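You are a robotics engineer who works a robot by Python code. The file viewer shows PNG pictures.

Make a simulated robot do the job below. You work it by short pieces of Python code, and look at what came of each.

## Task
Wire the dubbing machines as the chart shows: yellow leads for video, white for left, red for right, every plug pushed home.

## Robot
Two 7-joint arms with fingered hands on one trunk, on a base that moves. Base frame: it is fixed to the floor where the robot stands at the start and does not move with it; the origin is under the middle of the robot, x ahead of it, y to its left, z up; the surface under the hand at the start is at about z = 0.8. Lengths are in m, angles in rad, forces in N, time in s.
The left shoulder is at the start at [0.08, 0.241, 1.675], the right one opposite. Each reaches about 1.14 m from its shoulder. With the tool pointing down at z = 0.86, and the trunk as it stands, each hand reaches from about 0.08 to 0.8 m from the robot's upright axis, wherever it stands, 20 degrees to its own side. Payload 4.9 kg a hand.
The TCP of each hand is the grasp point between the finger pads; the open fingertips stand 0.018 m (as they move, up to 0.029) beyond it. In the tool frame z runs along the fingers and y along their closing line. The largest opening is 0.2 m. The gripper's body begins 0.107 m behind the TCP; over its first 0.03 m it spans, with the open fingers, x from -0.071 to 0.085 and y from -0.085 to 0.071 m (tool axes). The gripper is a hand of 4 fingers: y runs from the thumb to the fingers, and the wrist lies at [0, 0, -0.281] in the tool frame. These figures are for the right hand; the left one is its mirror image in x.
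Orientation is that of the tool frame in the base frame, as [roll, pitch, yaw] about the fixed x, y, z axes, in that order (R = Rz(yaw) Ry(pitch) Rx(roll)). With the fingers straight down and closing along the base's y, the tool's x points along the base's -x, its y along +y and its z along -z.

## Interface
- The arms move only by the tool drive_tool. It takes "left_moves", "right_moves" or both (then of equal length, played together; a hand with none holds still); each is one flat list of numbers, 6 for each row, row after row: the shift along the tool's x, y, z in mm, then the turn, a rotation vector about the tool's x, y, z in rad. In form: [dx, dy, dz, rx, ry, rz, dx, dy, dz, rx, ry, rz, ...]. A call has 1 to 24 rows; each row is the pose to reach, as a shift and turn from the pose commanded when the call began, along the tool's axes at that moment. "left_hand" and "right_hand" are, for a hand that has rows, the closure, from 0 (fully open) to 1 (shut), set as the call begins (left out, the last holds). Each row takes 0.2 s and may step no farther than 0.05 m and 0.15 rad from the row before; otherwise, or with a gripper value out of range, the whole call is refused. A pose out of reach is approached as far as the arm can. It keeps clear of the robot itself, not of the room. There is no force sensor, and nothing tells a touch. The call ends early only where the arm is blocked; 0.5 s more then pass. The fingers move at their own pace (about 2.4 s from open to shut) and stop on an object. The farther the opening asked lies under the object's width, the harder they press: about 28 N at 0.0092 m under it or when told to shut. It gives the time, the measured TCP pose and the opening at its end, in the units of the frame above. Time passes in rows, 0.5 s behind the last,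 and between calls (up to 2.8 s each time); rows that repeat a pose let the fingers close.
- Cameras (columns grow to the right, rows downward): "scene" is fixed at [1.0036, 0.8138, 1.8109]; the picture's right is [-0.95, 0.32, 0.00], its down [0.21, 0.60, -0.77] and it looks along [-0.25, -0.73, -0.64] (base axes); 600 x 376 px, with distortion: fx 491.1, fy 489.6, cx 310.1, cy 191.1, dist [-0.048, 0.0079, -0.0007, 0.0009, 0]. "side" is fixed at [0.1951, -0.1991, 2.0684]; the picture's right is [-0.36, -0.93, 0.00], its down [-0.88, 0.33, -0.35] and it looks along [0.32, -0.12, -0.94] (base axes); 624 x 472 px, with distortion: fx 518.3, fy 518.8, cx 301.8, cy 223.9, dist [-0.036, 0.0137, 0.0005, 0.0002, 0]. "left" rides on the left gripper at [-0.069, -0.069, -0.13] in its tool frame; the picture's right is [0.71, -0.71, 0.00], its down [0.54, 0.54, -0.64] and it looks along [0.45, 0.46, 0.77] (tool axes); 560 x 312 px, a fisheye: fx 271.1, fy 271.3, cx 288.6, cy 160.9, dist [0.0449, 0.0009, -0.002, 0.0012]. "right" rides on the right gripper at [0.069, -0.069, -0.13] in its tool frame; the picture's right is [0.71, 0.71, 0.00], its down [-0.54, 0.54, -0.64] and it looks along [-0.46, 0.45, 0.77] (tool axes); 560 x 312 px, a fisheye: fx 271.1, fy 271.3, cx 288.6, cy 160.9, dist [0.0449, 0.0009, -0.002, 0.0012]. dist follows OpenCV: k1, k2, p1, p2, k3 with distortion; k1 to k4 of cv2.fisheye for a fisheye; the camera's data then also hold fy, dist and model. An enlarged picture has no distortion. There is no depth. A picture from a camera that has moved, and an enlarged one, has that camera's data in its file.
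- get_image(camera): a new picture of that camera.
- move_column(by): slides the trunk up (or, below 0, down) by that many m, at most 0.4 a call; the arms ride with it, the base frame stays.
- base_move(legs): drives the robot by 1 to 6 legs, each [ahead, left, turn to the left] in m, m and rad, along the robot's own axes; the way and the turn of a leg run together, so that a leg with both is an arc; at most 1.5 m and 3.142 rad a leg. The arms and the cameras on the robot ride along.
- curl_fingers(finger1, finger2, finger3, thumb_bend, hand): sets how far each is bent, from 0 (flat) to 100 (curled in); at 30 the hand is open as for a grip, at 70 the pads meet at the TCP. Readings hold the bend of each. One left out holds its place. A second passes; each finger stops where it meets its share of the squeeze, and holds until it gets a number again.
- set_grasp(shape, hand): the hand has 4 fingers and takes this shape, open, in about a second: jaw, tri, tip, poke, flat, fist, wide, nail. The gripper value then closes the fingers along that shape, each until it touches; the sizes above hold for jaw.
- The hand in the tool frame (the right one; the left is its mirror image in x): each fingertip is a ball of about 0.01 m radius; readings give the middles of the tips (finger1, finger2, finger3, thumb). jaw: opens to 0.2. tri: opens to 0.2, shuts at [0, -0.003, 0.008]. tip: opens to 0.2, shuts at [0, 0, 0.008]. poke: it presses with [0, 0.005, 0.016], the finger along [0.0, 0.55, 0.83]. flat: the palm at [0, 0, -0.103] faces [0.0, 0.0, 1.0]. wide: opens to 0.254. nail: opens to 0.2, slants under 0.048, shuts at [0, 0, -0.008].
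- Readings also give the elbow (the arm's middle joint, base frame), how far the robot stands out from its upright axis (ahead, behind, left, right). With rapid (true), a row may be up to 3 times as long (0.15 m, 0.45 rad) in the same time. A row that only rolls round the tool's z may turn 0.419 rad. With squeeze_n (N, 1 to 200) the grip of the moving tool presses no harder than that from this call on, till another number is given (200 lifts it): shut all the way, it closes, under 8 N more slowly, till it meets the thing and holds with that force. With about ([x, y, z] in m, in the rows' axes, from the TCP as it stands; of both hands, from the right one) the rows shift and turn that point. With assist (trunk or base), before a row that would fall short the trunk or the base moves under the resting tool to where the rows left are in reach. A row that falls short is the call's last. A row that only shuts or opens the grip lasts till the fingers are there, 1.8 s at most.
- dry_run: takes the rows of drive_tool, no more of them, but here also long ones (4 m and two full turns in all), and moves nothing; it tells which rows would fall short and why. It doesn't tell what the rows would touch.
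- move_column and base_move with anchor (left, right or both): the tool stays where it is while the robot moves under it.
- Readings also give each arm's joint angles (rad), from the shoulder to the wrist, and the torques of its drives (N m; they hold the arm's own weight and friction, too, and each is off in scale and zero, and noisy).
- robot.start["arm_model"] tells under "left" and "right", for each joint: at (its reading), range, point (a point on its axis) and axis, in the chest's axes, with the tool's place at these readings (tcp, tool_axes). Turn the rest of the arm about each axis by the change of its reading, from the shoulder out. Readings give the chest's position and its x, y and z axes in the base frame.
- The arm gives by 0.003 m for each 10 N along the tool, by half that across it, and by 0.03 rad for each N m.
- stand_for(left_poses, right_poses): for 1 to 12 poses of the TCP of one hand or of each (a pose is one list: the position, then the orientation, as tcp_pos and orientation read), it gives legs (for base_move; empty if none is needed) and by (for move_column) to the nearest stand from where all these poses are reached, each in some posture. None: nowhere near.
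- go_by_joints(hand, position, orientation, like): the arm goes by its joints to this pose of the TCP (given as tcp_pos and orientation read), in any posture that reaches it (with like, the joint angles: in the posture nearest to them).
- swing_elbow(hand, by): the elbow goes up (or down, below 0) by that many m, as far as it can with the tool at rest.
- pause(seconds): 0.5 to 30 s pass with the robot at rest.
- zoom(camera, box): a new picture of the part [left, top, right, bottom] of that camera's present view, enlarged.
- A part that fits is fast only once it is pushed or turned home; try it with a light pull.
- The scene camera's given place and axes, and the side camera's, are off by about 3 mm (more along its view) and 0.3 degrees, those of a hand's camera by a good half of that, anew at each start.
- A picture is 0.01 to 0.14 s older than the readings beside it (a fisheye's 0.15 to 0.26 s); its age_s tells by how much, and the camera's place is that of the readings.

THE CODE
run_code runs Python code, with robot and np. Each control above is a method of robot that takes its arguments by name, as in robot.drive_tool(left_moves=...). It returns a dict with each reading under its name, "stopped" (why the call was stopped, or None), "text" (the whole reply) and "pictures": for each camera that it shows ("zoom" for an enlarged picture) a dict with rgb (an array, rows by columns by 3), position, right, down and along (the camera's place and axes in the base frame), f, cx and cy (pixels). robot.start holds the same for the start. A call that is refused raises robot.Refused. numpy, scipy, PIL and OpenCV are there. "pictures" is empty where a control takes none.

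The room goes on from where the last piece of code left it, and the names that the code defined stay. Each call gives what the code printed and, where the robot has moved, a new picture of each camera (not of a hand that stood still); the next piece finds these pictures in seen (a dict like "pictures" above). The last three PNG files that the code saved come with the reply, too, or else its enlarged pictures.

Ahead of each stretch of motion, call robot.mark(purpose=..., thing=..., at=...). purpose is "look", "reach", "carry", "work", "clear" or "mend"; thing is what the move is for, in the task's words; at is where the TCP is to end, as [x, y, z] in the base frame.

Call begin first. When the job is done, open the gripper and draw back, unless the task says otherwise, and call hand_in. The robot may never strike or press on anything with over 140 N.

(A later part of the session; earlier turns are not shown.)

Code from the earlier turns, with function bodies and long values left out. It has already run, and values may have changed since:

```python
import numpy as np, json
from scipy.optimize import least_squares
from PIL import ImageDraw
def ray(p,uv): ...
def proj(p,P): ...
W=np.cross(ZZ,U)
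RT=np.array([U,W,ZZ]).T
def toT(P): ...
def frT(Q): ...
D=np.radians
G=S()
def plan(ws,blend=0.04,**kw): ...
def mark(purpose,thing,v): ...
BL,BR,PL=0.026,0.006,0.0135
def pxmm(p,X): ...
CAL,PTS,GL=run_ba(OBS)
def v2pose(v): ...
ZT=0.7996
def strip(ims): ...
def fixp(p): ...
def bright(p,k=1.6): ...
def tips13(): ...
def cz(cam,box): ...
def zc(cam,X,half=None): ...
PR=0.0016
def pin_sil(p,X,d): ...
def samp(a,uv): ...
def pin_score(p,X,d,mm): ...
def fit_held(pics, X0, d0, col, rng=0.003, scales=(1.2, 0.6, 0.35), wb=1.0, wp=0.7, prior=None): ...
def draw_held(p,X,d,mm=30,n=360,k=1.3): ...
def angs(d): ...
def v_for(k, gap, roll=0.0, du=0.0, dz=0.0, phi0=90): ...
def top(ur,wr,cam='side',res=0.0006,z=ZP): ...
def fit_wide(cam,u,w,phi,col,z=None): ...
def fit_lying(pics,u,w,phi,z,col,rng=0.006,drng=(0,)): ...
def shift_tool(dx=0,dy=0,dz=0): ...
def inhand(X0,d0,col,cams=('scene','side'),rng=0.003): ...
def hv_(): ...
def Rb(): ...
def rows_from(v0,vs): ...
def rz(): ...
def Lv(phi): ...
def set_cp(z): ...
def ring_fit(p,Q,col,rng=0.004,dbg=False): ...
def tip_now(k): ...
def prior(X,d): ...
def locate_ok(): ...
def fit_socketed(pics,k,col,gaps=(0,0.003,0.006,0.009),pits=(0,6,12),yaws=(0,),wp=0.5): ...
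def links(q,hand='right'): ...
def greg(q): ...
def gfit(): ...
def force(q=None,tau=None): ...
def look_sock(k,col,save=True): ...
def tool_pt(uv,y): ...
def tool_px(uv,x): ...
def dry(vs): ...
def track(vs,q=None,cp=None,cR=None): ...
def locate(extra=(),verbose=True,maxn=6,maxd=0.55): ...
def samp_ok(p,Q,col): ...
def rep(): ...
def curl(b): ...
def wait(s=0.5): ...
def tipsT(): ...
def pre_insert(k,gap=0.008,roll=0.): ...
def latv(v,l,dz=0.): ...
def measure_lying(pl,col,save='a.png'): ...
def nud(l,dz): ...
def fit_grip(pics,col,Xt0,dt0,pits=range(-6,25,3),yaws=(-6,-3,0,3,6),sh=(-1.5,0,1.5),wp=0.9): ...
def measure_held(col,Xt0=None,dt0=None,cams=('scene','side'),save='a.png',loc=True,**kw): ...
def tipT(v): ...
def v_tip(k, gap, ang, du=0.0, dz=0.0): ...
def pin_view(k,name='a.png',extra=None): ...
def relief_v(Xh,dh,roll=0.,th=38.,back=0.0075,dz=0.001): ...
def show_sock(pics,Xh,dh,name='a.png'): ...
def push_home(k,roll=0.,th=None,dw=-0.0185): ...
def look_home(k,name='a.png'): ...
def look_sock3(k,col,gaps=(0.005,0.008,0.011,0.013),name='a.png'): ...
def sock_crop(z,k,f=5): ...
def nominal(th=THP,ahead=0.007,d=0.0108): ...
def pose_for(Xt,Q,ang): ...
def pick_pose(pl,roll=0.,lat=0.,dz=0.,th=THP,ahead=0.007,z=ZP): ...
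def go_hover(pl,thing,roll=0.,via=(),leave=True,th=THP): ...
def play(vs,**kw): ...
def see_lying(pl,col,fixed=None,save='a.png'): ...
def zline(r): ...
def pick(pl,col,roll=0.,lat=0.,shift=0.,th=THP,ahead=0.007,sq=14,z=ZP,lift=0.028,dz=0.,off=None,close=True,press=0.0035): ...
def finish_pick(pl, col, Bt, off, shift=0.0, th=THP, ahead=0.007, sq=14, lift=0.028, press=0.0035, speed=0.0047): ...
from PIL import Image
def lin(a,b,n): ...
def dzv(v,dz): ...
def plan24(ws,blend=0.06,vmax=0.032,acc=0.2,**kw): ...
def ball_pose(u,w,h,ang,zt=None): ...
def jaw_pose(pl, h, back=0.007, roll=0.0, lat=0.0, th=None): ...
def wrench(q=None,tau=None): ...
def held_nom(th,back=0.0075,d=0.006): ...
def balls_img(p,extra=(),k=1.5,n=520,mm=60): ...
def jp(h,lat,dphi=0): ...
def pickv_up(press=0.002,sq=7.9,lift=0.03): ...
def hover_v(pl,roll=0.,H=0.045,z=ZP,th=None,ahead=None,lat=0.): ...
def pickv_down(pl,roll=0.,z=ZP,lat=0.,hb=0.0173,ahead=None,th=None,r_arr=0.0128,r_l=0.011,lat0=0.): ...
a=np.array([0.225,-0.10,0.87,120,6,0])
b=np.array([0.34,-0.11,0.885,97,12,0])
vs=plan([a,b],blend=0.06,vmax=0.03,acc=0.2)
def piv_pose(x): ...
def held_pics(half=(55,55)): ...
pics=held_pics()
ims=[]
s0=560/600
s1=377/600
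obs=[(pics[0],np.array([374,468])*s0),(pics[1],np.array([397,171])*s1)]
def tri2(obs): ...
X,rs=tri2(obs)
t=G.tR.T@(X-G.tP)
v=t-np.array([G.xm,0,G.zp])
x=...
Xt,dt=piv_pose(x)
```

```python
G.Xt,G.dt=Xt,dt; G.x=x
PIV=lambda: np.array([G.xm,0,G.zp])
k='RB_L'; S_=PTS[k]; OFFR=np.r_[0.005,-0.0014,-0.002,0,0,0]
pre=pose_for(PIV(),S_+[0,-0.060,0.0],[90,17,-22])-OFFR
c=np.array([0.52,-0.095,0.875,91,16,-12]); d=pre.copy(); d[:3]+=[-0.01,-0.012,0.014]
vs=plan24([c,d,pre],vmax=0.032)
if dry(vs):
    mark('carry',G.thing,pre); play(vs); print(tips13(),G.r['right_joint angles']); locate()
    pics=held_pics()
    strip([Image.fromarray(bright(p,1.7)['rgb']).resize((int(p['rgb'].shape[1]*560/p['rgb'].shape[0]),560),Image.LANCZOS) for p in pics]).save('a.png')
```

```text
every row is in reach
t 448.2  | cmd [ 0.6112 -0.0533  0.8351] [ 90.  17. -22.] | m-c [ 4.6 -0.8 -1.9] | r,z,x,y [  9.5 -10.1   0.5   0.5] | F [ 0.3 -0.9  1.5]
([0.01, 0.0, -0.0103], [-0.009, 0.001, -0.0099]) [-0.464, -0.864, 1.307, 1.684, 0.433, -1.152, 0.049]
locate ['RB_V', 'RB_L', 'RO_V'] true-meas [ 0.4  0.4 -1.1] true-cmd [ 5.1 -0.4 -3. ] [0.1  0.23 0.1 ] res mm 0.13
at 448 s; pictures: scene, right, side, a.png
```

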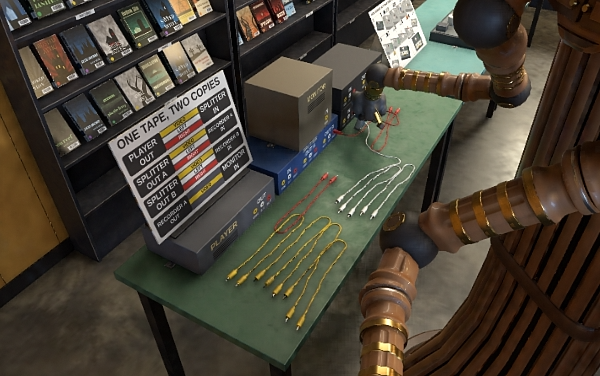

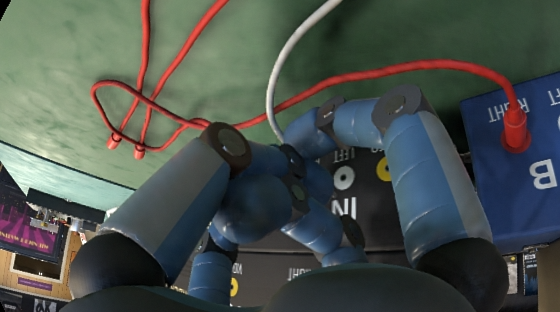

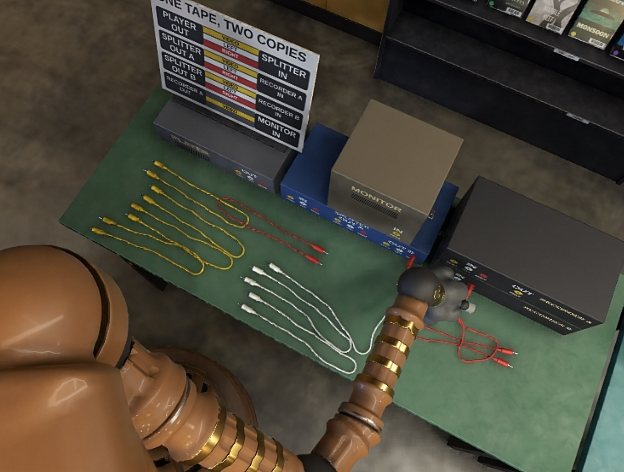

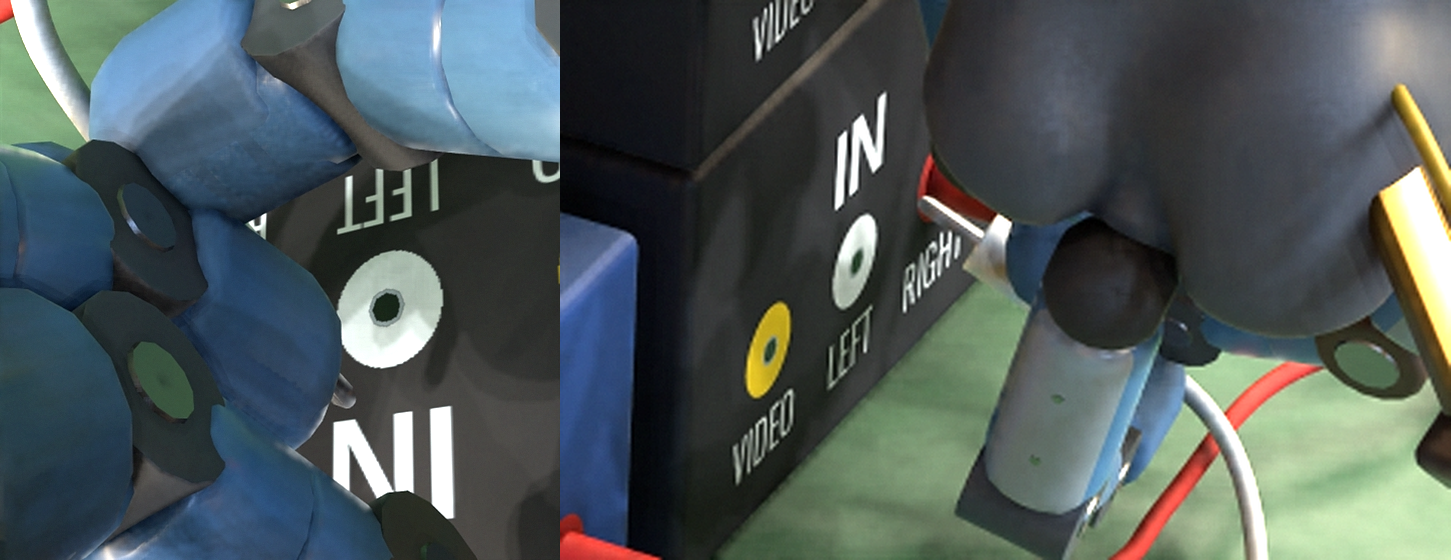

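```python
def tip_manual(uv0,uv1,H=560):
    obs=[(p,np.array(uv)*p['rgb'].shape[0]/H) for p,uv in zip(pics,(uv0,uv1))]
    X,rs=tri2(obs); t=G.tR.T@(X-G.tP); v=t-PIV(); L=np.linalg.norm(v)
    G.x=np.array([L*1000-48,np.degrees(np.arcsin(-v[2]/L)),np.degrees(np.arctan2(v[0],v[1])),0,0]); G.Xt,G.dt=piv_pose(G.x)
    print('tip tool',np.round(t*1000,1),'res',np.round(rs,2),'slide,pitch,yaw',np.round(G.x[:3],1),'world',angs(G.tR@G.dt))
tip_manual((351,404),(363,197)); tip_now(k)
strip([draw_held(p,G.tP+G.tR@G.Xt,G.tR@G.dt,mm=50,n=480,k=1.6) for p in pics]).save('a.png')
```

```text
tip tool [-4.4 48.3 -8.7] res [-0.3   0.43 -0.19  0.43] slide,pitch,yaw [ 0.9  6.7 -5.8] world [93.7 24.4]
tip-socket mm [ -2.8 -14.6  19.2] [93.7 24.4]
at 448 s; pictures: a.png
```

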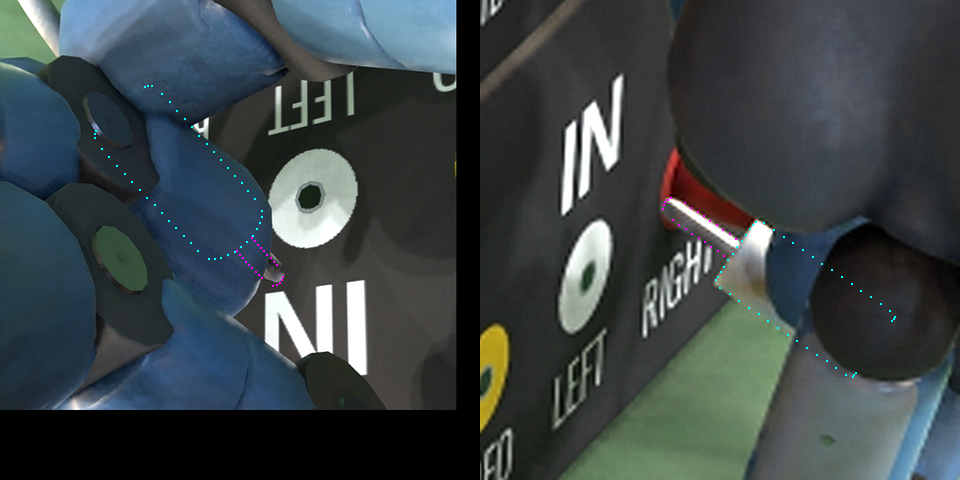

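```python
def pin_img(p,k_,n=520,mm=22,br=1.6,marks=()):
    S=frT(PTS[k_]); Cc=S-W*0.004; u,v=proj(p,Cc)[0]; h=pxmm(p,Cc)*mm/2; box=[int(u-h),int(v-h),int(u-h)+int(2*h),int(v-h)+int(2*h)]; s=n/int(2*h)
    I=Image.fromarray(bright(p,br)['rgb']).crop(box).resize((n,n),Image.BICUBIC); dr=ImageDraw.Draw(I)
    for t in range(0,12,2):
        a,b=proj(p,S-W*t*0.001)[0]; a=(a-box[0]+.5)*s; b=(b-box[1]+.5)*s; dr.ellipse([a-2,b-2,a+2,b+2],fill='cyan')
    for X,d in marks:
        for a,b in pin_sil(p,X,d)[0]: a=(a-box[0]+.5)*s; b=(b-box[1]+.5)*s; dr.rectangle([a-1,b-1,a+1,b+1],fill='magenta')
    return I,(box,s)
def look_pin(k_,name='a.png',loc=True,n=520):
    global pics,PB
    if loc: locate()
    S=frT(PTS[k_]); pics=[fixp(zc('right',S-W*0.006,(30,30))),zc('scene',S-W*0.008,(12,7.5))]
    m=[(G.tP+G.tR@G.Xt,G.tR@G.dt)]; o=[pin_img(p,k_,n=n,mm=26,marks=m) for p in pics]; PB=[b for _,b in o]
    strip([a for a,_ in o]).save(name)
off=G.t-G.c; off[3:]=0; G.off=off
ang=[88,15,-22]
v=v_tip(k,0.0045,ang,dz=0.001)-off; print(np.round(v,4))
mark('carry',G.thing,v); play(plan([v],vmax=0.012))
look_pin(k); tip_now(k)
```

```text
[  0.6118  -0.0442   0.8185  88.      15.     -22.    ]
t 449.6  | cmd [ 0.6118 -0.0442  0.8185] [ 88.  15. -22.] | m-c [ 4.2 -0.8 -2.2] | r,z,x,y [ 10.1 -10.3  -0.1  -0.2] | F [ 0.5  0.4 -0.2]
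locate ['RB_V', 'RB_L'] true-meas [0.4 0.3 0.2] true-cmd [ 4.6 -0.6 -1.9] [ 0.04  0.22 -0.17] res mm 0.15
tip-socket mm [-0.7 -4.7  2.2] [91.  22.5]
at 450 s; pictures: scene, right, side, a.png
```

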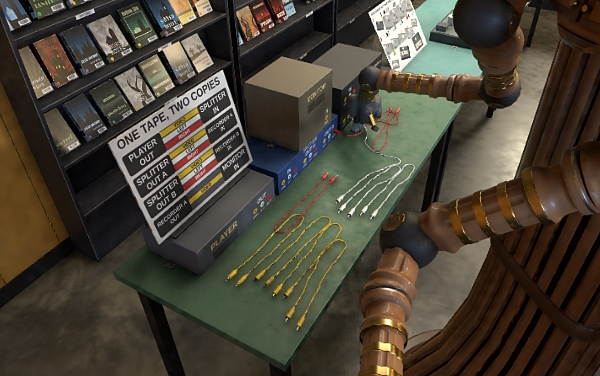

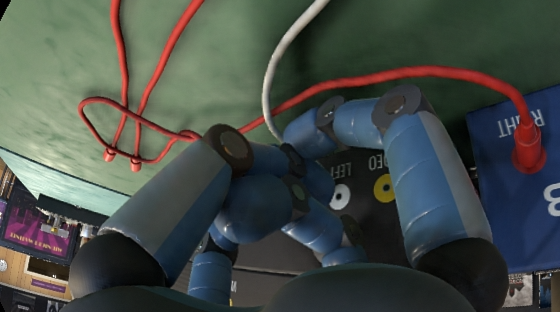

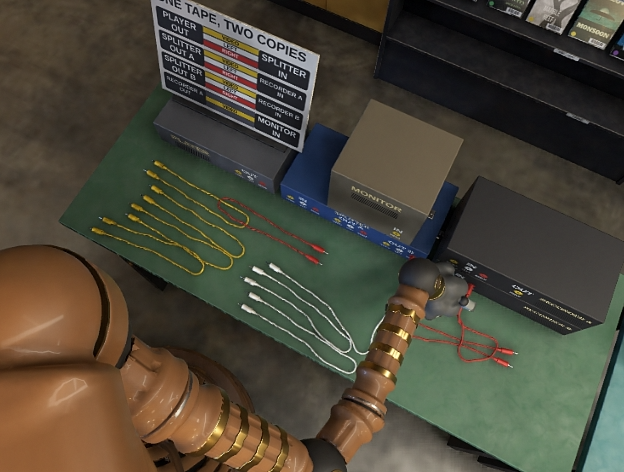

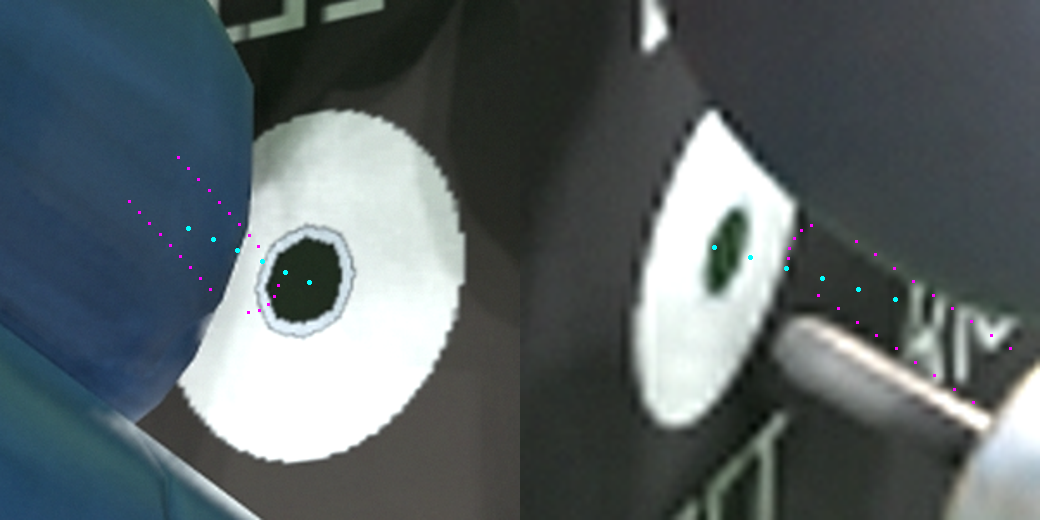

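```python
G.x=np.array([0.9,0.,-4.,0,0]); G.Xt,G.dt=piv_pose(G.x)
ang=[91,16,-2]
v=v_tip(k,0.0065,ang,dz=0.0005)-G.off; print(np.round(v,4))
mark('carry',G.thing,v); play(plan([v],vmax=0.012,wmax=0.1),squeeze_n=10); curl(100); print(tips13())
look_pin(k); tip_now(k)
```

```text
[ 0.6081 -0.0477  0.8226 91.     16.     -2.    ]
t 451.6  | cmd [ 0.6081 -0.0477  0.8226] [91. 16. -2.] | m-c [ 5.3 -0.8 -1.3] | r,z,x,y [ 10.  -10.2  -0.    0.8] | F [ 0.4 -0.4 -1.2]
curl 100 t 452.5  | cmd [ 0.6081 -0.0477  0.8226] [91. 16. -2.] | m-c [ 5.4 -0.9 -1.3] | r,z,x,y [10.  -8.4  0.   0.8] | F [-0.1 -0.8 -0.9]
([0.0101, -0.0005, -0.0084], [-0.01, 0.002, -0.0084])
locate ['RB_V', 'RB_L', 'SB_L'] true-meas [0.1 0.5 0.7] true-cmd [ 5.4 -0.4 -0.6] [ 0.26  0.14 -0.08] res mm 0.16
tip-socket mm [ 0.1 -6.5  3. ] [87.7 16.2]
at 453 s; pictures: scene, right, side, a.png
```

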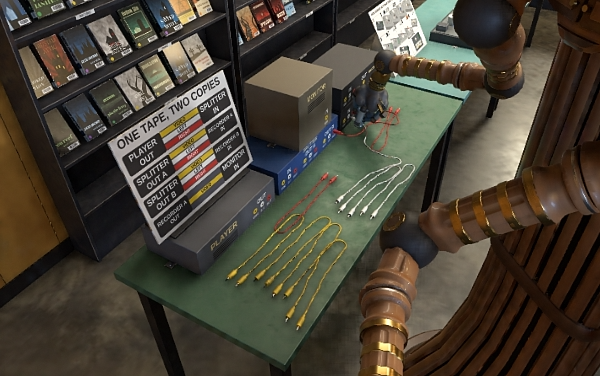

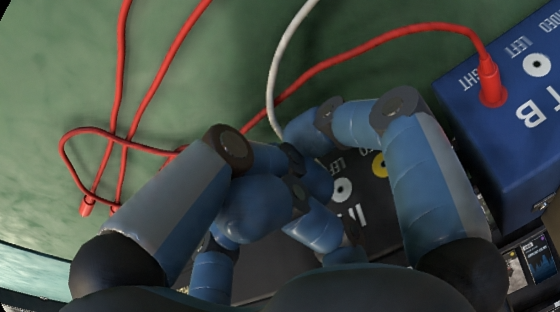

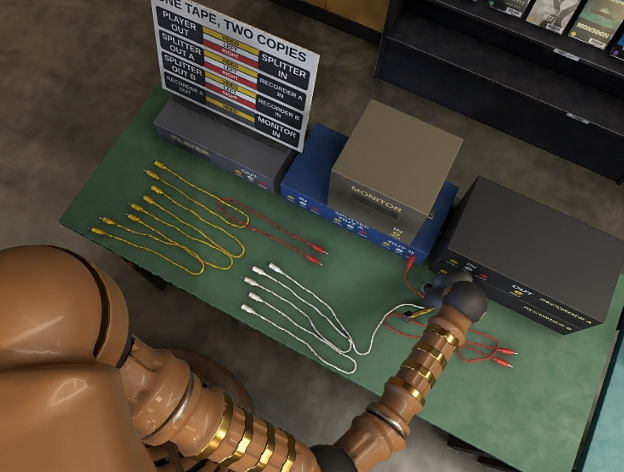

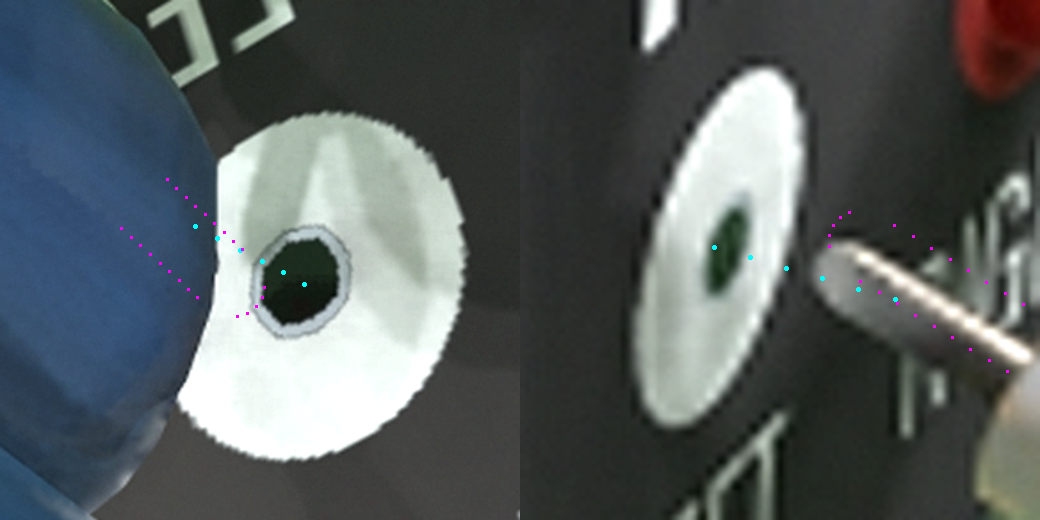

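```python
p=cz('right',[200,80,440,280]); I=Image.fromarray(bright(p,2.0)['rgb']); I=I.resize((I.width*2,I.height*2),Image.LANCZOS); dr=ImageDraw.Draw(I)
for x_ in range(0,I.width,100): dr.text((x_,0),str(x_),fill='yellow'); dr.line([x_,10,x_,18],fill='yellow')
for y_ in range(0,I.height,100): dr.text((0,y_),str(y_),fill='yellow'); dr.line([22,y_,30,y_],fill='yellow')
for t in G.r['right_fingertips']:
    a,b=proj(p,G.P+G.R@np.array(t))[0]*2; dr.ellipse([a-3,b-3,a+3,b+3],fill='red')
I.save('a.png'); PH=p; print(I.size,G.r['right_fingertips'],G.r['right_bend'])
```

```text
(1120, 1120) [[0.0101, -0.0005, -0.0084], [0.0, -0.0226, -0.0669], [-0.01, 0.002, -0.0084], [0.0002, 0.0209, -0.025]] [75.0, 100.0, 75.0, 87.0]
at 453 s; pictures: a.png
```

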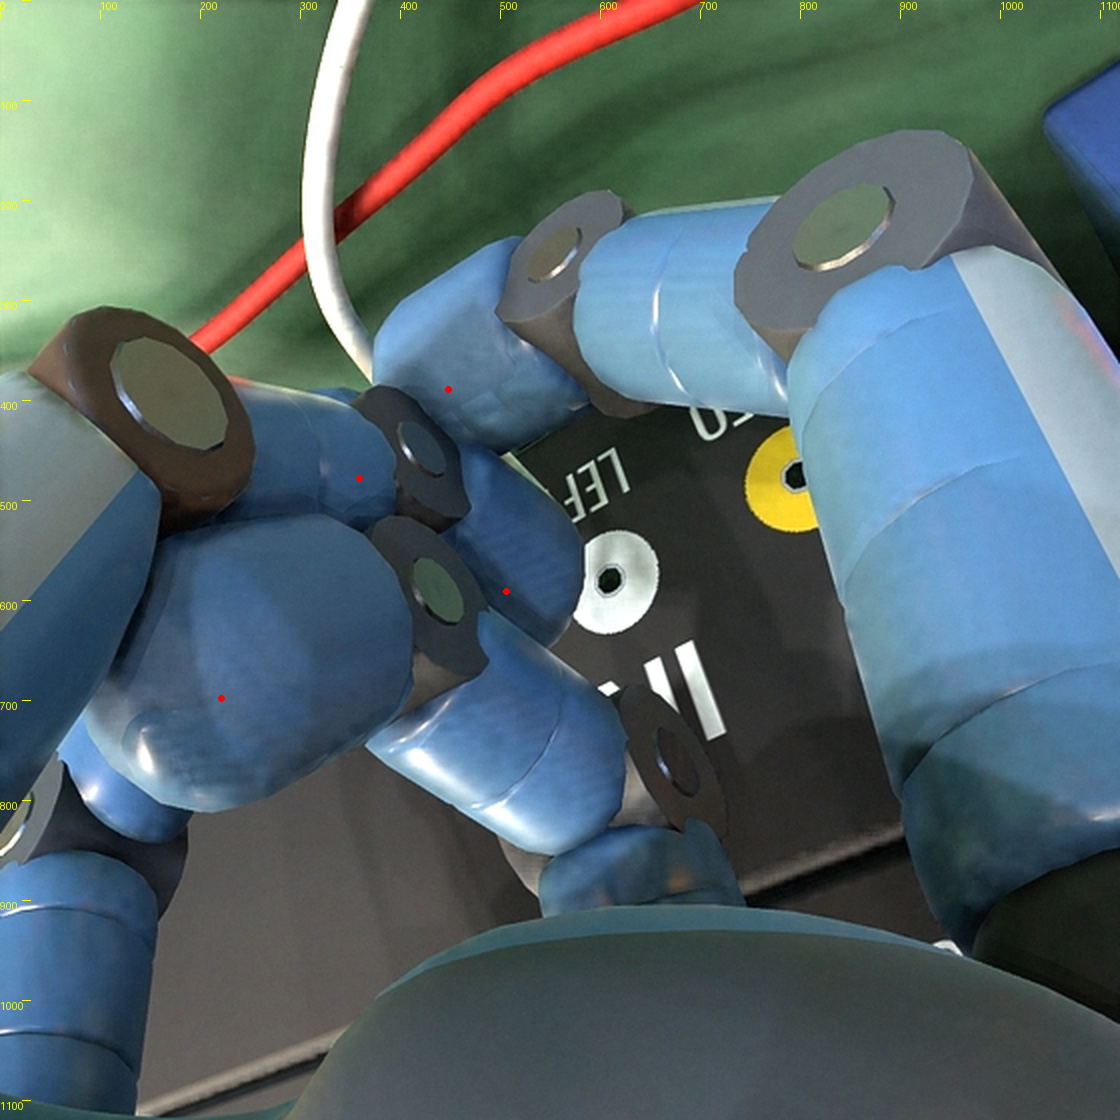

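```python
def tp(uv,axis,val,p=PH):
    o,d=ray(p,np.array(uv)/2.); o=G.R.T@(o-G.P); d=G.R.T@d; t=(val-o[axis])/d[axis]; return np.round((o+d*t)*1000,1)
for hw in (0.0115,0.013):
    print('hw',hw)
    print(' thumb PIP',tp((170,393),0,hw),'DIP',tp((422,448),0,hw))
    print(' f2 PIP',tp((675,762),0,hw),'DIP',tp((438,590),0,hw))
    print(' f1 PIP',tp((843,226),1,-hw),'DIP',tp((554,255),1,-hw))
# which tip places fit the scene picture, and would the hand camera see them?
uvs=(np.array([843-520,272])/PB[1][1]+PB[1][0][:2]-0.5); o,d=ray(pics[1],uvs)
for du in (-2,0,2,4,6,8):
    t=(PTS[k][0]+du*1e-3-toT(o)[0])/(d@RT)[0]; X=o+d*t; uv=(proj(pics[0],X)[0]-PB[0][0][:2]+.5)*PB[0][1]
    print(du,np.round((toT(X)-PTS[k])*1000,1),'tool',np.round(G.tR.T@(X-G.tP)*1000,1),'hand px',np.round(uv))
Image.new('RGB',(8,8)).save('a.png')
```

```text
hw 0.0115
 thumb PIP [ 11.5 -40.8 -49. ] DIP [ 11.5  -7.6 -28.1]
 f2 PIP [ 11.5  35.8 -50.6] DIP [ 11.5  -5.7 -49.9]
 f1 PIP [ 63.2 -11.5 -47.2] DIP [ 36.4 -11.5 -18.5]
hw 0.013
 thumb PIP [ 13.  -41.6 -51.1] DIP [ 13.   -9.2 -30.8]
 f2 PIP [ 13.   33.1 -52.7] DIP [ 13.   -7.4 -52. ]
 f1 PIP [ 63.3 -13.  -49.4] DIP [ 37.2 -13.  -21.4]
-2 [-2.  -8.   2.1] tool [-0.7 47.1 -2.5] hand px [263. 255.]
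0 [ 0.  -7.1  0.7] tool [-2.7 47.6 -1. ] hand px [232. 256.]
2 [ 2.  -6.2 -0.6] tool [-4.7 48.   0.6] hand px [203. 257.]
4 [ 4.  -5.2 -1.9] tool [-6.6 48.5  2.2] hand px [174. 258.]
6 [ 6.  -4.3 -3.3] tool [-8.6 48.9  3.8] hand px [145. 259.]
8 [ 8.  -3.4 -4.6] tool [-10.6  49.4   5.4] hand px [118. 260.]
at 453 s; pictures: a.png
```

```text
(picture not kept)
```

```python
G.xm=0.0; G.zp=-0.0015
z=zc('scene',frT(PTS[k])-W*0.02-np.array([0,0,0.005]),(11,6.9))
def circ(X,d,r,n=40):
    e1=np.cross(d,[0,0,1]); e1/=np.linalg.norm(e1); e2=np.cross(d,e1); return np.array([X+r*(e1*np.cos(a)+e2*np.sin(a)) for a in np.linspace(0,2*np.pi,n)])
ims=[]
for du in (0,3,6):
    t=(PTS[k][0]+du*1e-3-toT(o)[0])/(d@RT)[0]; Xs=o+d*t; dd=Xs-(G.tP+G.tR@PIV()); L=np.linalg.norm(dd); dd/=L
    I=Image.fromarray(bright(z,1.7)['rgb']).crop([130,60,500,330]); I=I.resize((I.width*4//3*1,I.height*4//3),Image.BICUBIC); dr=ImageDraw.Draw(I); f=4/3
    for a,b in proj(z,circ(Xs-dd*(PL-PR),dd,BR)): a=(a-130+.5)*f;b=(b-60+.5)*f; dr.rectangle([a-.5,b-.5,a+.5,b+.5],fill='cyan')
    for a,b in proj(z,circ(Xs-dd*(PL-PR),dd,PR,14)): a=(a-130+.5)*f;b=(b-60+.5)*f; dr.rectangle([a-.5,b-.5,a+.5,b+.5],fill='magenta')
    dr.text((5,5),'du %d  len %.1f  %s'%(du,L*1000,angs(dd)),fill='yellow'); ims.append(I)
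strip(ims).save('a.png')
```

```text
at 453 s; pictures: a.png
```

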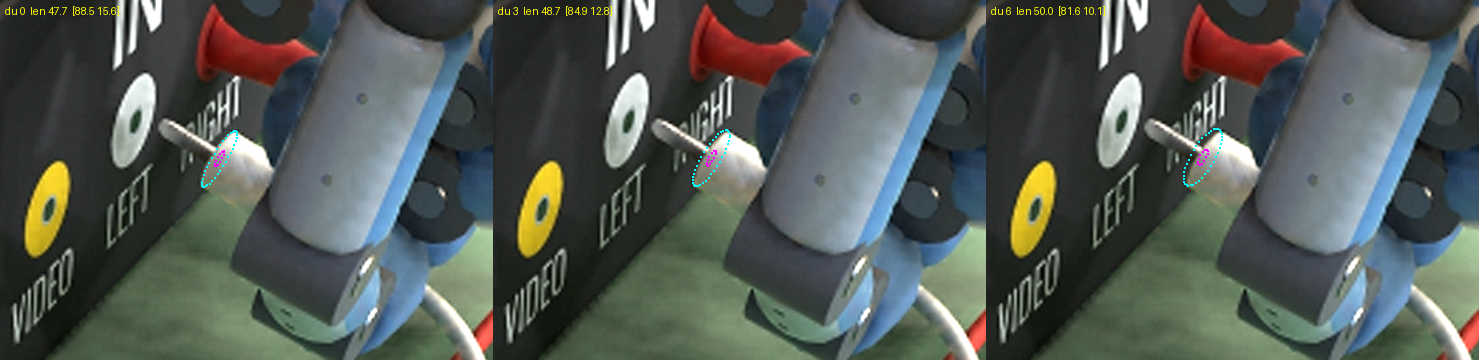

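```python
t=(PTS[k][0]+3.7e-3-toT(o)[0])/(d@RT)[0]; Xs=o+d*t
def set_from_sphere(Xs):
    v=G.tR.T@(Xs-G.tP)-PIV(); L=np.linalg.norm(v)
    G.x=np.array([L*1000+1.6-48,np.degrees(np.arcsin(-v[2]/L)),np.degrees(np.arctan2(v[0],v[1])),0,0]); G.Xt,G.dt=piv_pose(G.x)
    print('sphere-socket',np.round((toT(Xs)-PTS[k])*1000,1),'slide,pitch,yaw',np.round(G.x[:3],1),'world',angs(G.tR@G.dt))
set_from_sphere(Xs)
e=toT(Xs)-PTS[k]
a=G.c.copy(); a[:3]+=[-e[0],0.0015,-e[2]*0.8]; b=a.copy(); b[1]=G.c[1]-e[1]+0.0008
mark('carry',G.thing,b); play([(G.c+a)/2,a,(a+b)/2,b])
look_pin(k); tip_now(k)
```

```text
sphere-socket [ 3.7 -5.4 -1.7] slide,pitch,yaw [ 2.6 -4.1 -7.4] world [84.1 12.2]
t 453.6  | cmd [ 0.6044 -0.0416  0.824 ] [91. 16. -2.] | m-c [ 5.5 -2.2 -0.1] | r,z,x,y [ 8.8 -8.  -0.2 -0.4] | F [0.3 2.2 0.3]
locate ['RB_V', 'RB_L', 'SB_L'] true-meas [ 0.  -0.3 -0.6] true-cmd [ 5.5 -2.6 -0.6] [ 0.05  0.01 -0.13] res mm 0.24
tip-socket mm [ 0.4  0.2 -0.2] [83.9 12.1]
at 454 s; pictures: scene, right, side, a.png
```

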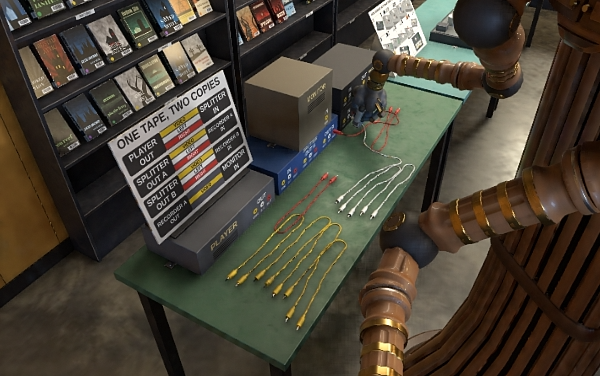

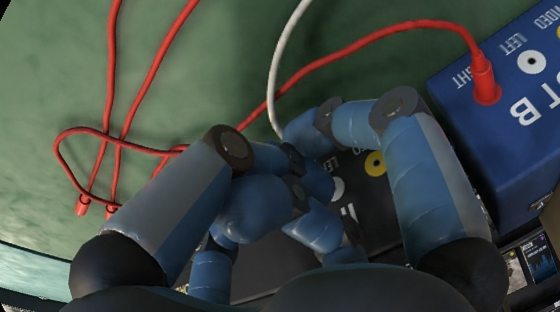

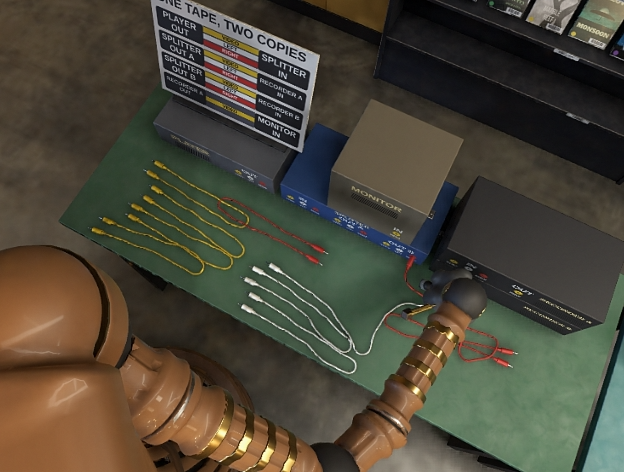

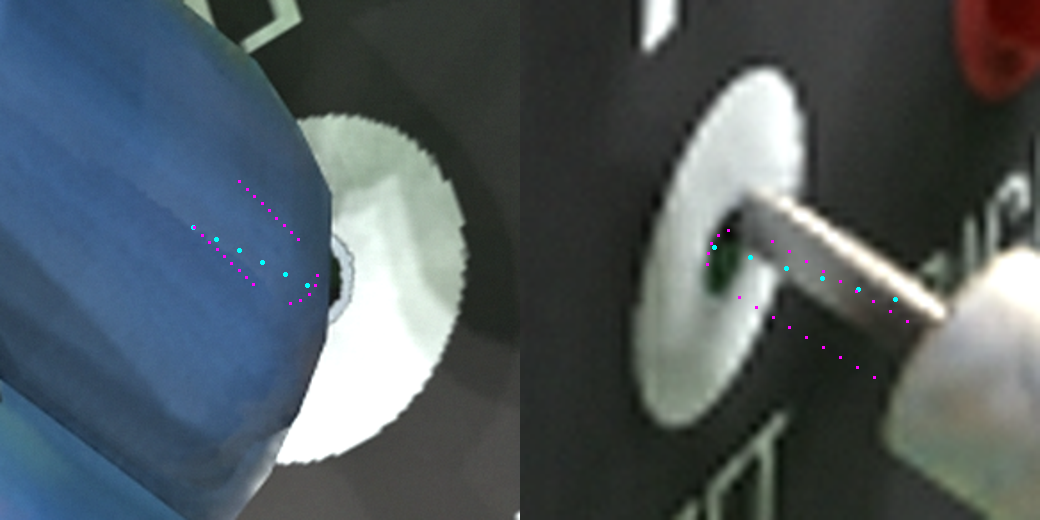

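```python
c0=G.c.copy(); a=c0.copy(); a[1]-=0.0022; a[2]-=0.0012; b=c0.copy(); b[2]-=0.0021; b[1]+=0.0003
play([a,(a+b)/2+[0,-0.0008,-0.0005,0,0,0],b])
look_pin(k); tip_now(k)
```

```text
t 454.4  | cmd [ 0.6044 -0.0413  0.8219] [91. 16. -2.] | m-c [ 4.4 -0.5 -0.6] | r,z,x,y [ 8.8 -8.  -0.2 -0.4] | F [-0.2  1.3 -1. ]
locate ['RB_V', 'RB_L', 'SB_L'] true-meas [ 1.4 -1.3 -0.2] true-cmd [ 5.8 -1.8 -0.8] [ 0.08  0.02 -0.12] res mm 0.36
tip-socket mm [ 0.7  1.3 -2.4] [83.9 12.1]
at 454 s; pictures: scene, side, a.png
```

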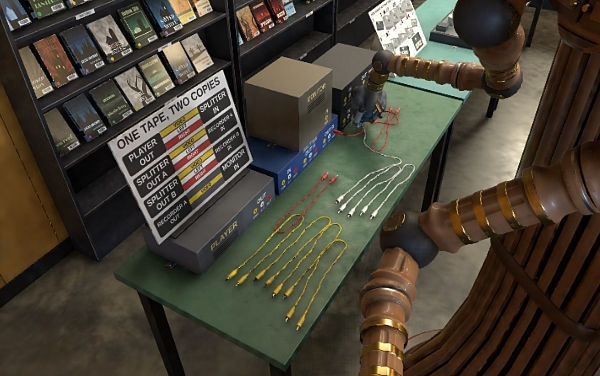

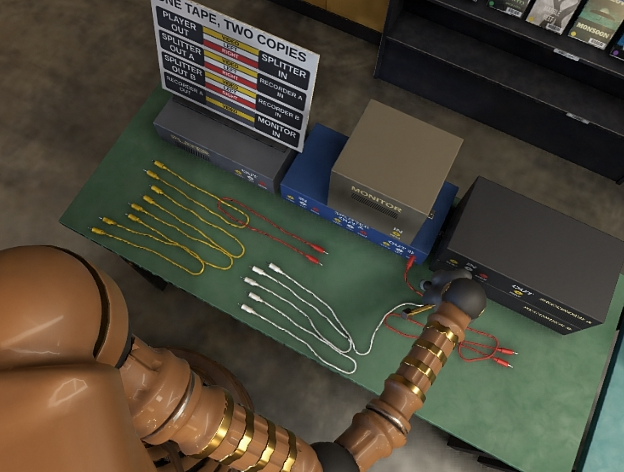

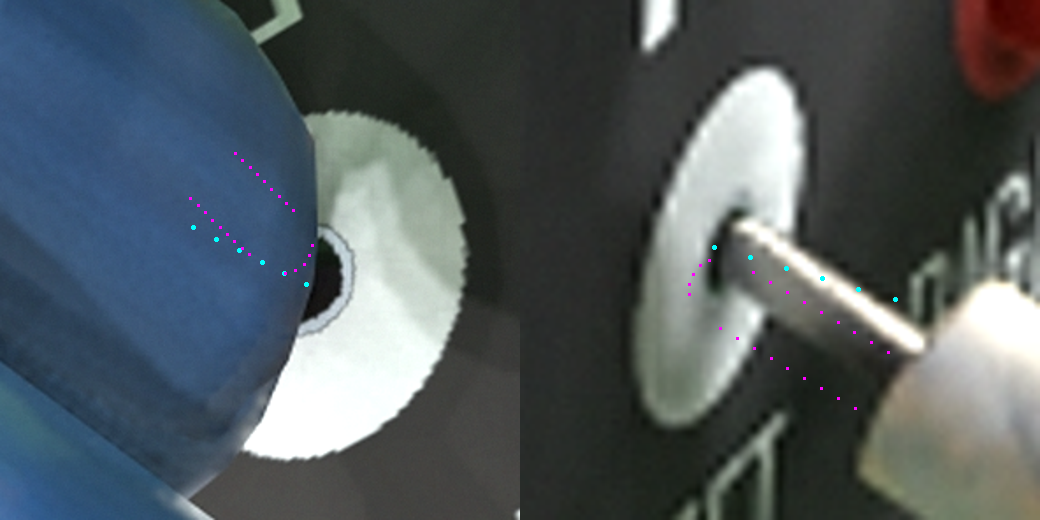

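```python
def piv_now(): return toT(G.tP+G.tR@PIV())-PTS[k]
def lever_in(k,depth0=0.0013,depth1=0.006,ang1=(91,18,-6),n=5,pre=0.0005):
    p0=piv_now(); L=np.linalg.norm(p0-[0,depth0,0]); print('pivot',np.round(p0*1000,1),'L',round(L*1000,1)); G.L=L
    off=G.t-G.c; off[3:]=0; G.off=off; vs=[]; a0=G.c[3:].copy()
    for s in np.linspace(0,1,n+1)[1:]:
        lat=p0[[0,2]]*(1-s)+np.array([0,0.0004])*s; dep=depth0+pre+0.002*s*s
        w=dep-np.sqrt(L*L-lat@lat); vs.append(pose_for(PIV(),PTS[k]+[lat[0],w,lat[1]],a0+(np.array(ang1)-a0)*s)-off)
    e=vs[-1].copy(); e[1]+=depth1-dep; vs+=[(vs[-1]+e)/2,e]
    mark('carry',G.thing,e); play(vs)
lever_in(k)
locate(); print('pivot',np.round(piv_now()*1000,1))
S=frT(PTS[k]); z=zc('scene',S-W*0.015,(12,7.5)); Xh,dh=fit_socketed([z],k,'w',gaps=(0.005,0.008,0.011),pits=(-5,0,5),yaws=(0,))
show_sock([fixp(zc('right',S-W*0.01,(30,30))),z],Xh,dh)
```

```text
pivot [ -4.5 -47.9 -13. ] L 51.1
t 456.0  | cmd [ 0.6089 -0.0384  0.8353] [91. 18. -6.] | m-c [ 4.7 -1.5 -2.1] | r,z,x,y [10.  -7.8  0.  -0.5] | F [0.4 1.9 0.7]
locate ['RB_V', 'RB_L', 'SB_L'] true-meas [ 0.2 -0.5  0.3] true-cmd [ 4.8 -2.  -1.8] [0.25 0.26 0.13] res mm 0.27
pivot [ -1.  -45.3  -0.6]
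gap mm 9.9 pitch 6.8 yaw 4.0 score 0.25
at 456 s; pictures: scene, right, side, a.png
```

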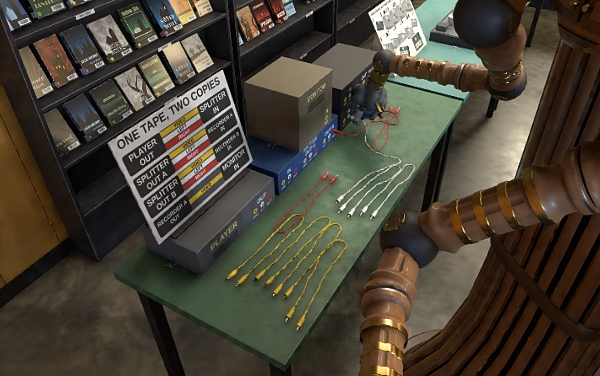

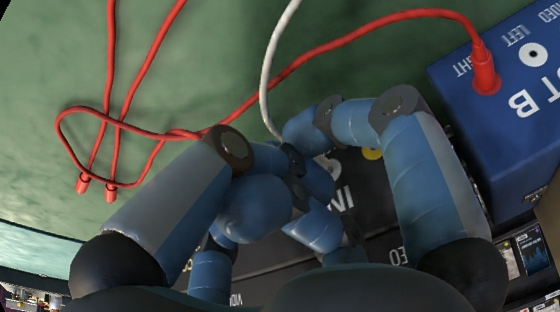

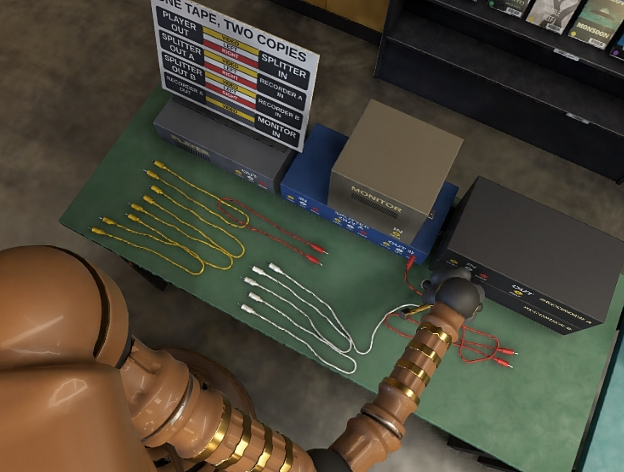

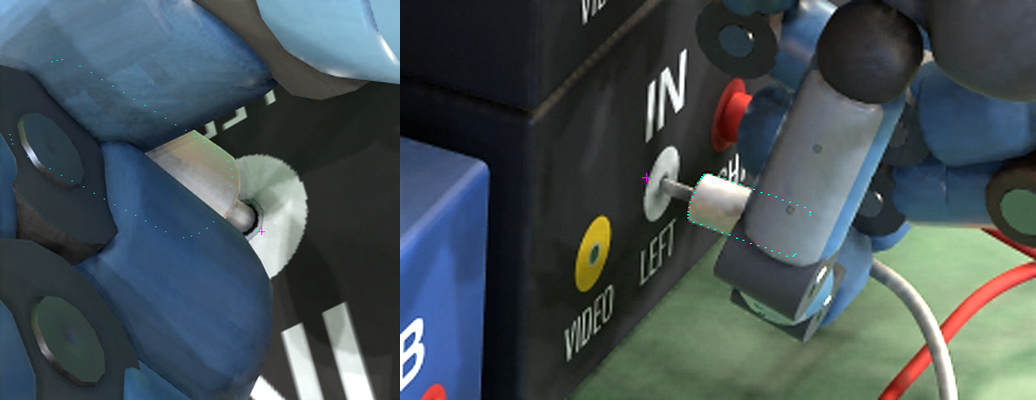

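```python
def look_in(k,col,gaps=(0.004,0.007,0.010),name='a.png',loc=True):
    S=frT(PTS[k])
    if loc: locate()
    p=fixp(zc('right',S-W*0.01,(28,28))); z=zc('scene',S-W*0.015,(10,6.27))
    Xh,dh=fit_socketed([p,z],k,col,gaps=gaps,pits=(-4,0,4,8),yaws=(-4,0,4))
    rel=toT(Xh-dh*0.019)-PTS[k]; print('relief',np.round(rel*1000,1),'pivot',np.round(piv_now()*1000,1),'balls',np.round((np.mean(tipsT(),0)+[0,0,ZT]-PTS[k])*1000,1))
    show_sock([p,z],Xh,dh,name); return Xh,dh
Xh,dh=look_in(k,'w',loc=False)
```

```text
gap mm 10.9 pitch 2.3 yaw -2.3 score 0.15
relief [ -1.8 -42.9  -1.7] pivot [ -1.  -45.3  -0.6] balls [ -1.6 -47.8   5.2]
at 456 s; pictures: a.png
```

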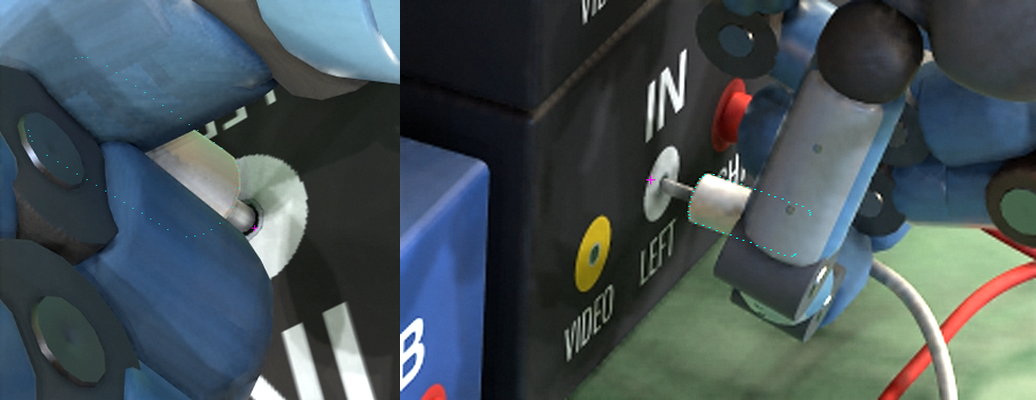

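```python
def move_piv(dp,ang=None):
    P,R=v2pose(G.c); q=toT(P+R@PIV()); return pose_for(PIV(),q+np.array(dp),G.c[3:] if ang is None else ang)
a=move_piv([0.0016,0.0005,0.0018],[91,20,-7]); b=move_piv([0.0016,0.0058,0.0022],[91,21,-8])
mark('work',G.thing+', push home',b); play([a,(a+b)/2,b]); print(tips13())
Xh,dh=look_in(k,'w')
```

```text
t 457.1  | cmd [ 0.6106 -0.0325  0.8375] [91. 21. -8.] | m-c [ 1.5 -2.2 -1.6] | r,z,x,y [ 8.6 -8.8  0.9 -0.1] | F [ 0.5 -0.2  0.8]
([0.0095, 0.0002, -0.0088], [-0.0076, -0.0004, -0.0087])
locate ['SB_L', 'RB_L'] true-meas [ 2.8  1.4 -0. ] true-cmd [ 4.2 -0.7 -1.6] [ 0.2  -0.05  0.15] res mm 0.44
gap mm 11.2 pitch 7.2 yaw -2.2 score 0.11
relief [ -1.7 -42.8  -5.4] pivot [ -0.  -38.2   1.8] balls [ -1.8 -41.    8.3]
at 457 s; pictures: scene, right, side, a.png
```

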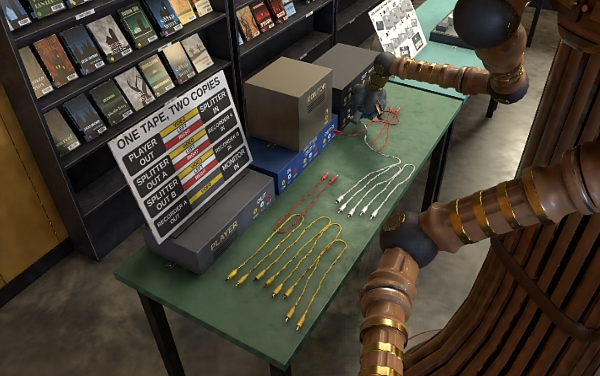

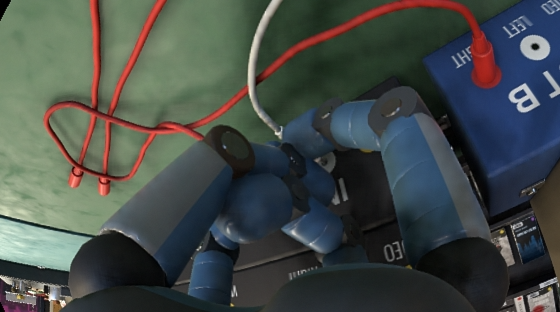

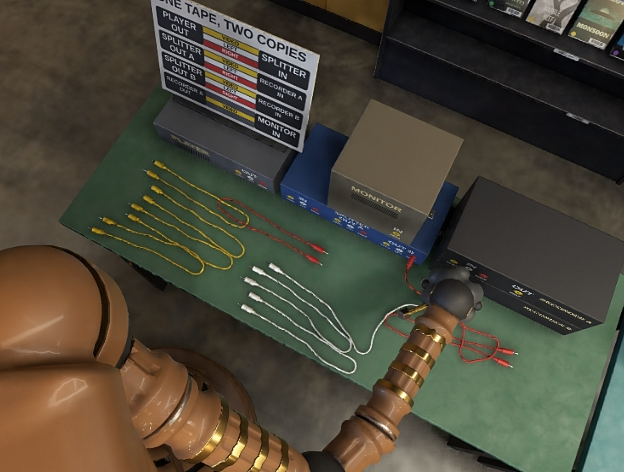

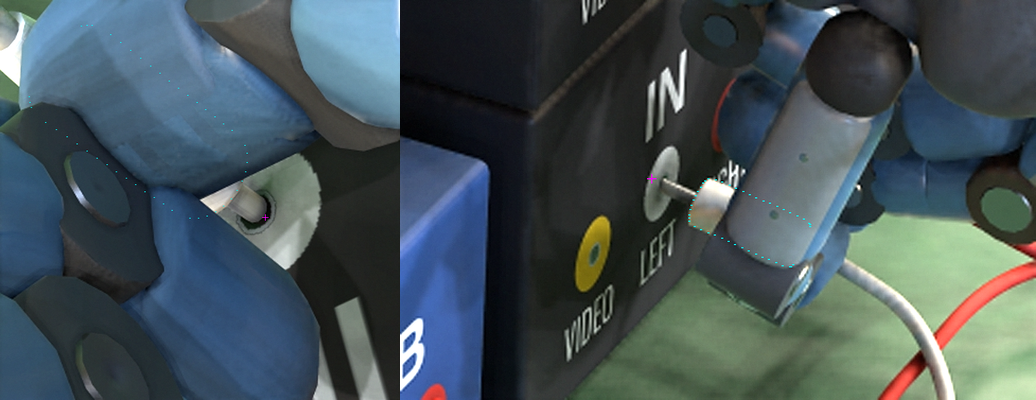

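```python
set_cp(0.008); off=G.t-G.c; locate(); off=G.t-G.c; off[3:]=0; G.off=off
ROLL=-14
rv=relief_v(Xh,dh,ROLL,th=33,back=0.0075,dz=0.); print(np.round(rv,4))
h=rv-off; h[2]+=0.022; h[1]-=0.004
up=dzv(G.c,0.008)
mark('mend',G.thing+', grip for the push',rv-off)
play(plan([up,h],blend=0.006,vmax=0.012,wmax=0.1),squeeze_n=200); curl(65.5); print(tips13())
Xh,dh=look_in(k,'w',gaps=(0.009,0.011))
```

```text
locate ['SB_L', 'RB_L'] true-meas [ 2.7  1.4 -0. ] true-cmd [ 4.2 -0.7 -1.7] [ 0.2  -0.05  0.15] res mm 0.44
[  0.6129  -0.0399   0.8299  87.8     40.2    -14.    ]
t 459.2  | cmd [ 0.6087 -0.0432  0.8535] [ 87.8  40.2 -14. ] | m-c [ 3.9  0.2 -0.4] | r,z,x,y [ 8.6 -8.3  0.   0.1] | F [-0.2 -0.9  0.8]
curl 65.5 t 460.5  | cmd [ 0.6087 -0.0432  0.8535] [ 87.8  40.2 -14. ] | m-c [ 3.9  0.  -0.4] | r,z,x,y [20.2  6.   0.2  0. ] | F [ 0.1 -0.3  0.4]
([0.0204, 0.0, 0.0071], [-0.0201, 0.0001, 0.005])
locate ['RA_V', 'SB_L', 'RO_V'] true-meas [ 1.  -0.6 -0.9] true-cmd [ 5.  -0.6 -1.2] [ 0.16  0.05 -0.22] res mm 0.08
gap mm 11.1 pitch 7.3 yaw -1.7 score 0.19
relief [ -1.3 -42.8  -5.5] pivot [ -3.  -54.3  23.8] balls [ -1.5 -49.4  18.2]
at 460 s; pictures: scene, right, side, a.png
```

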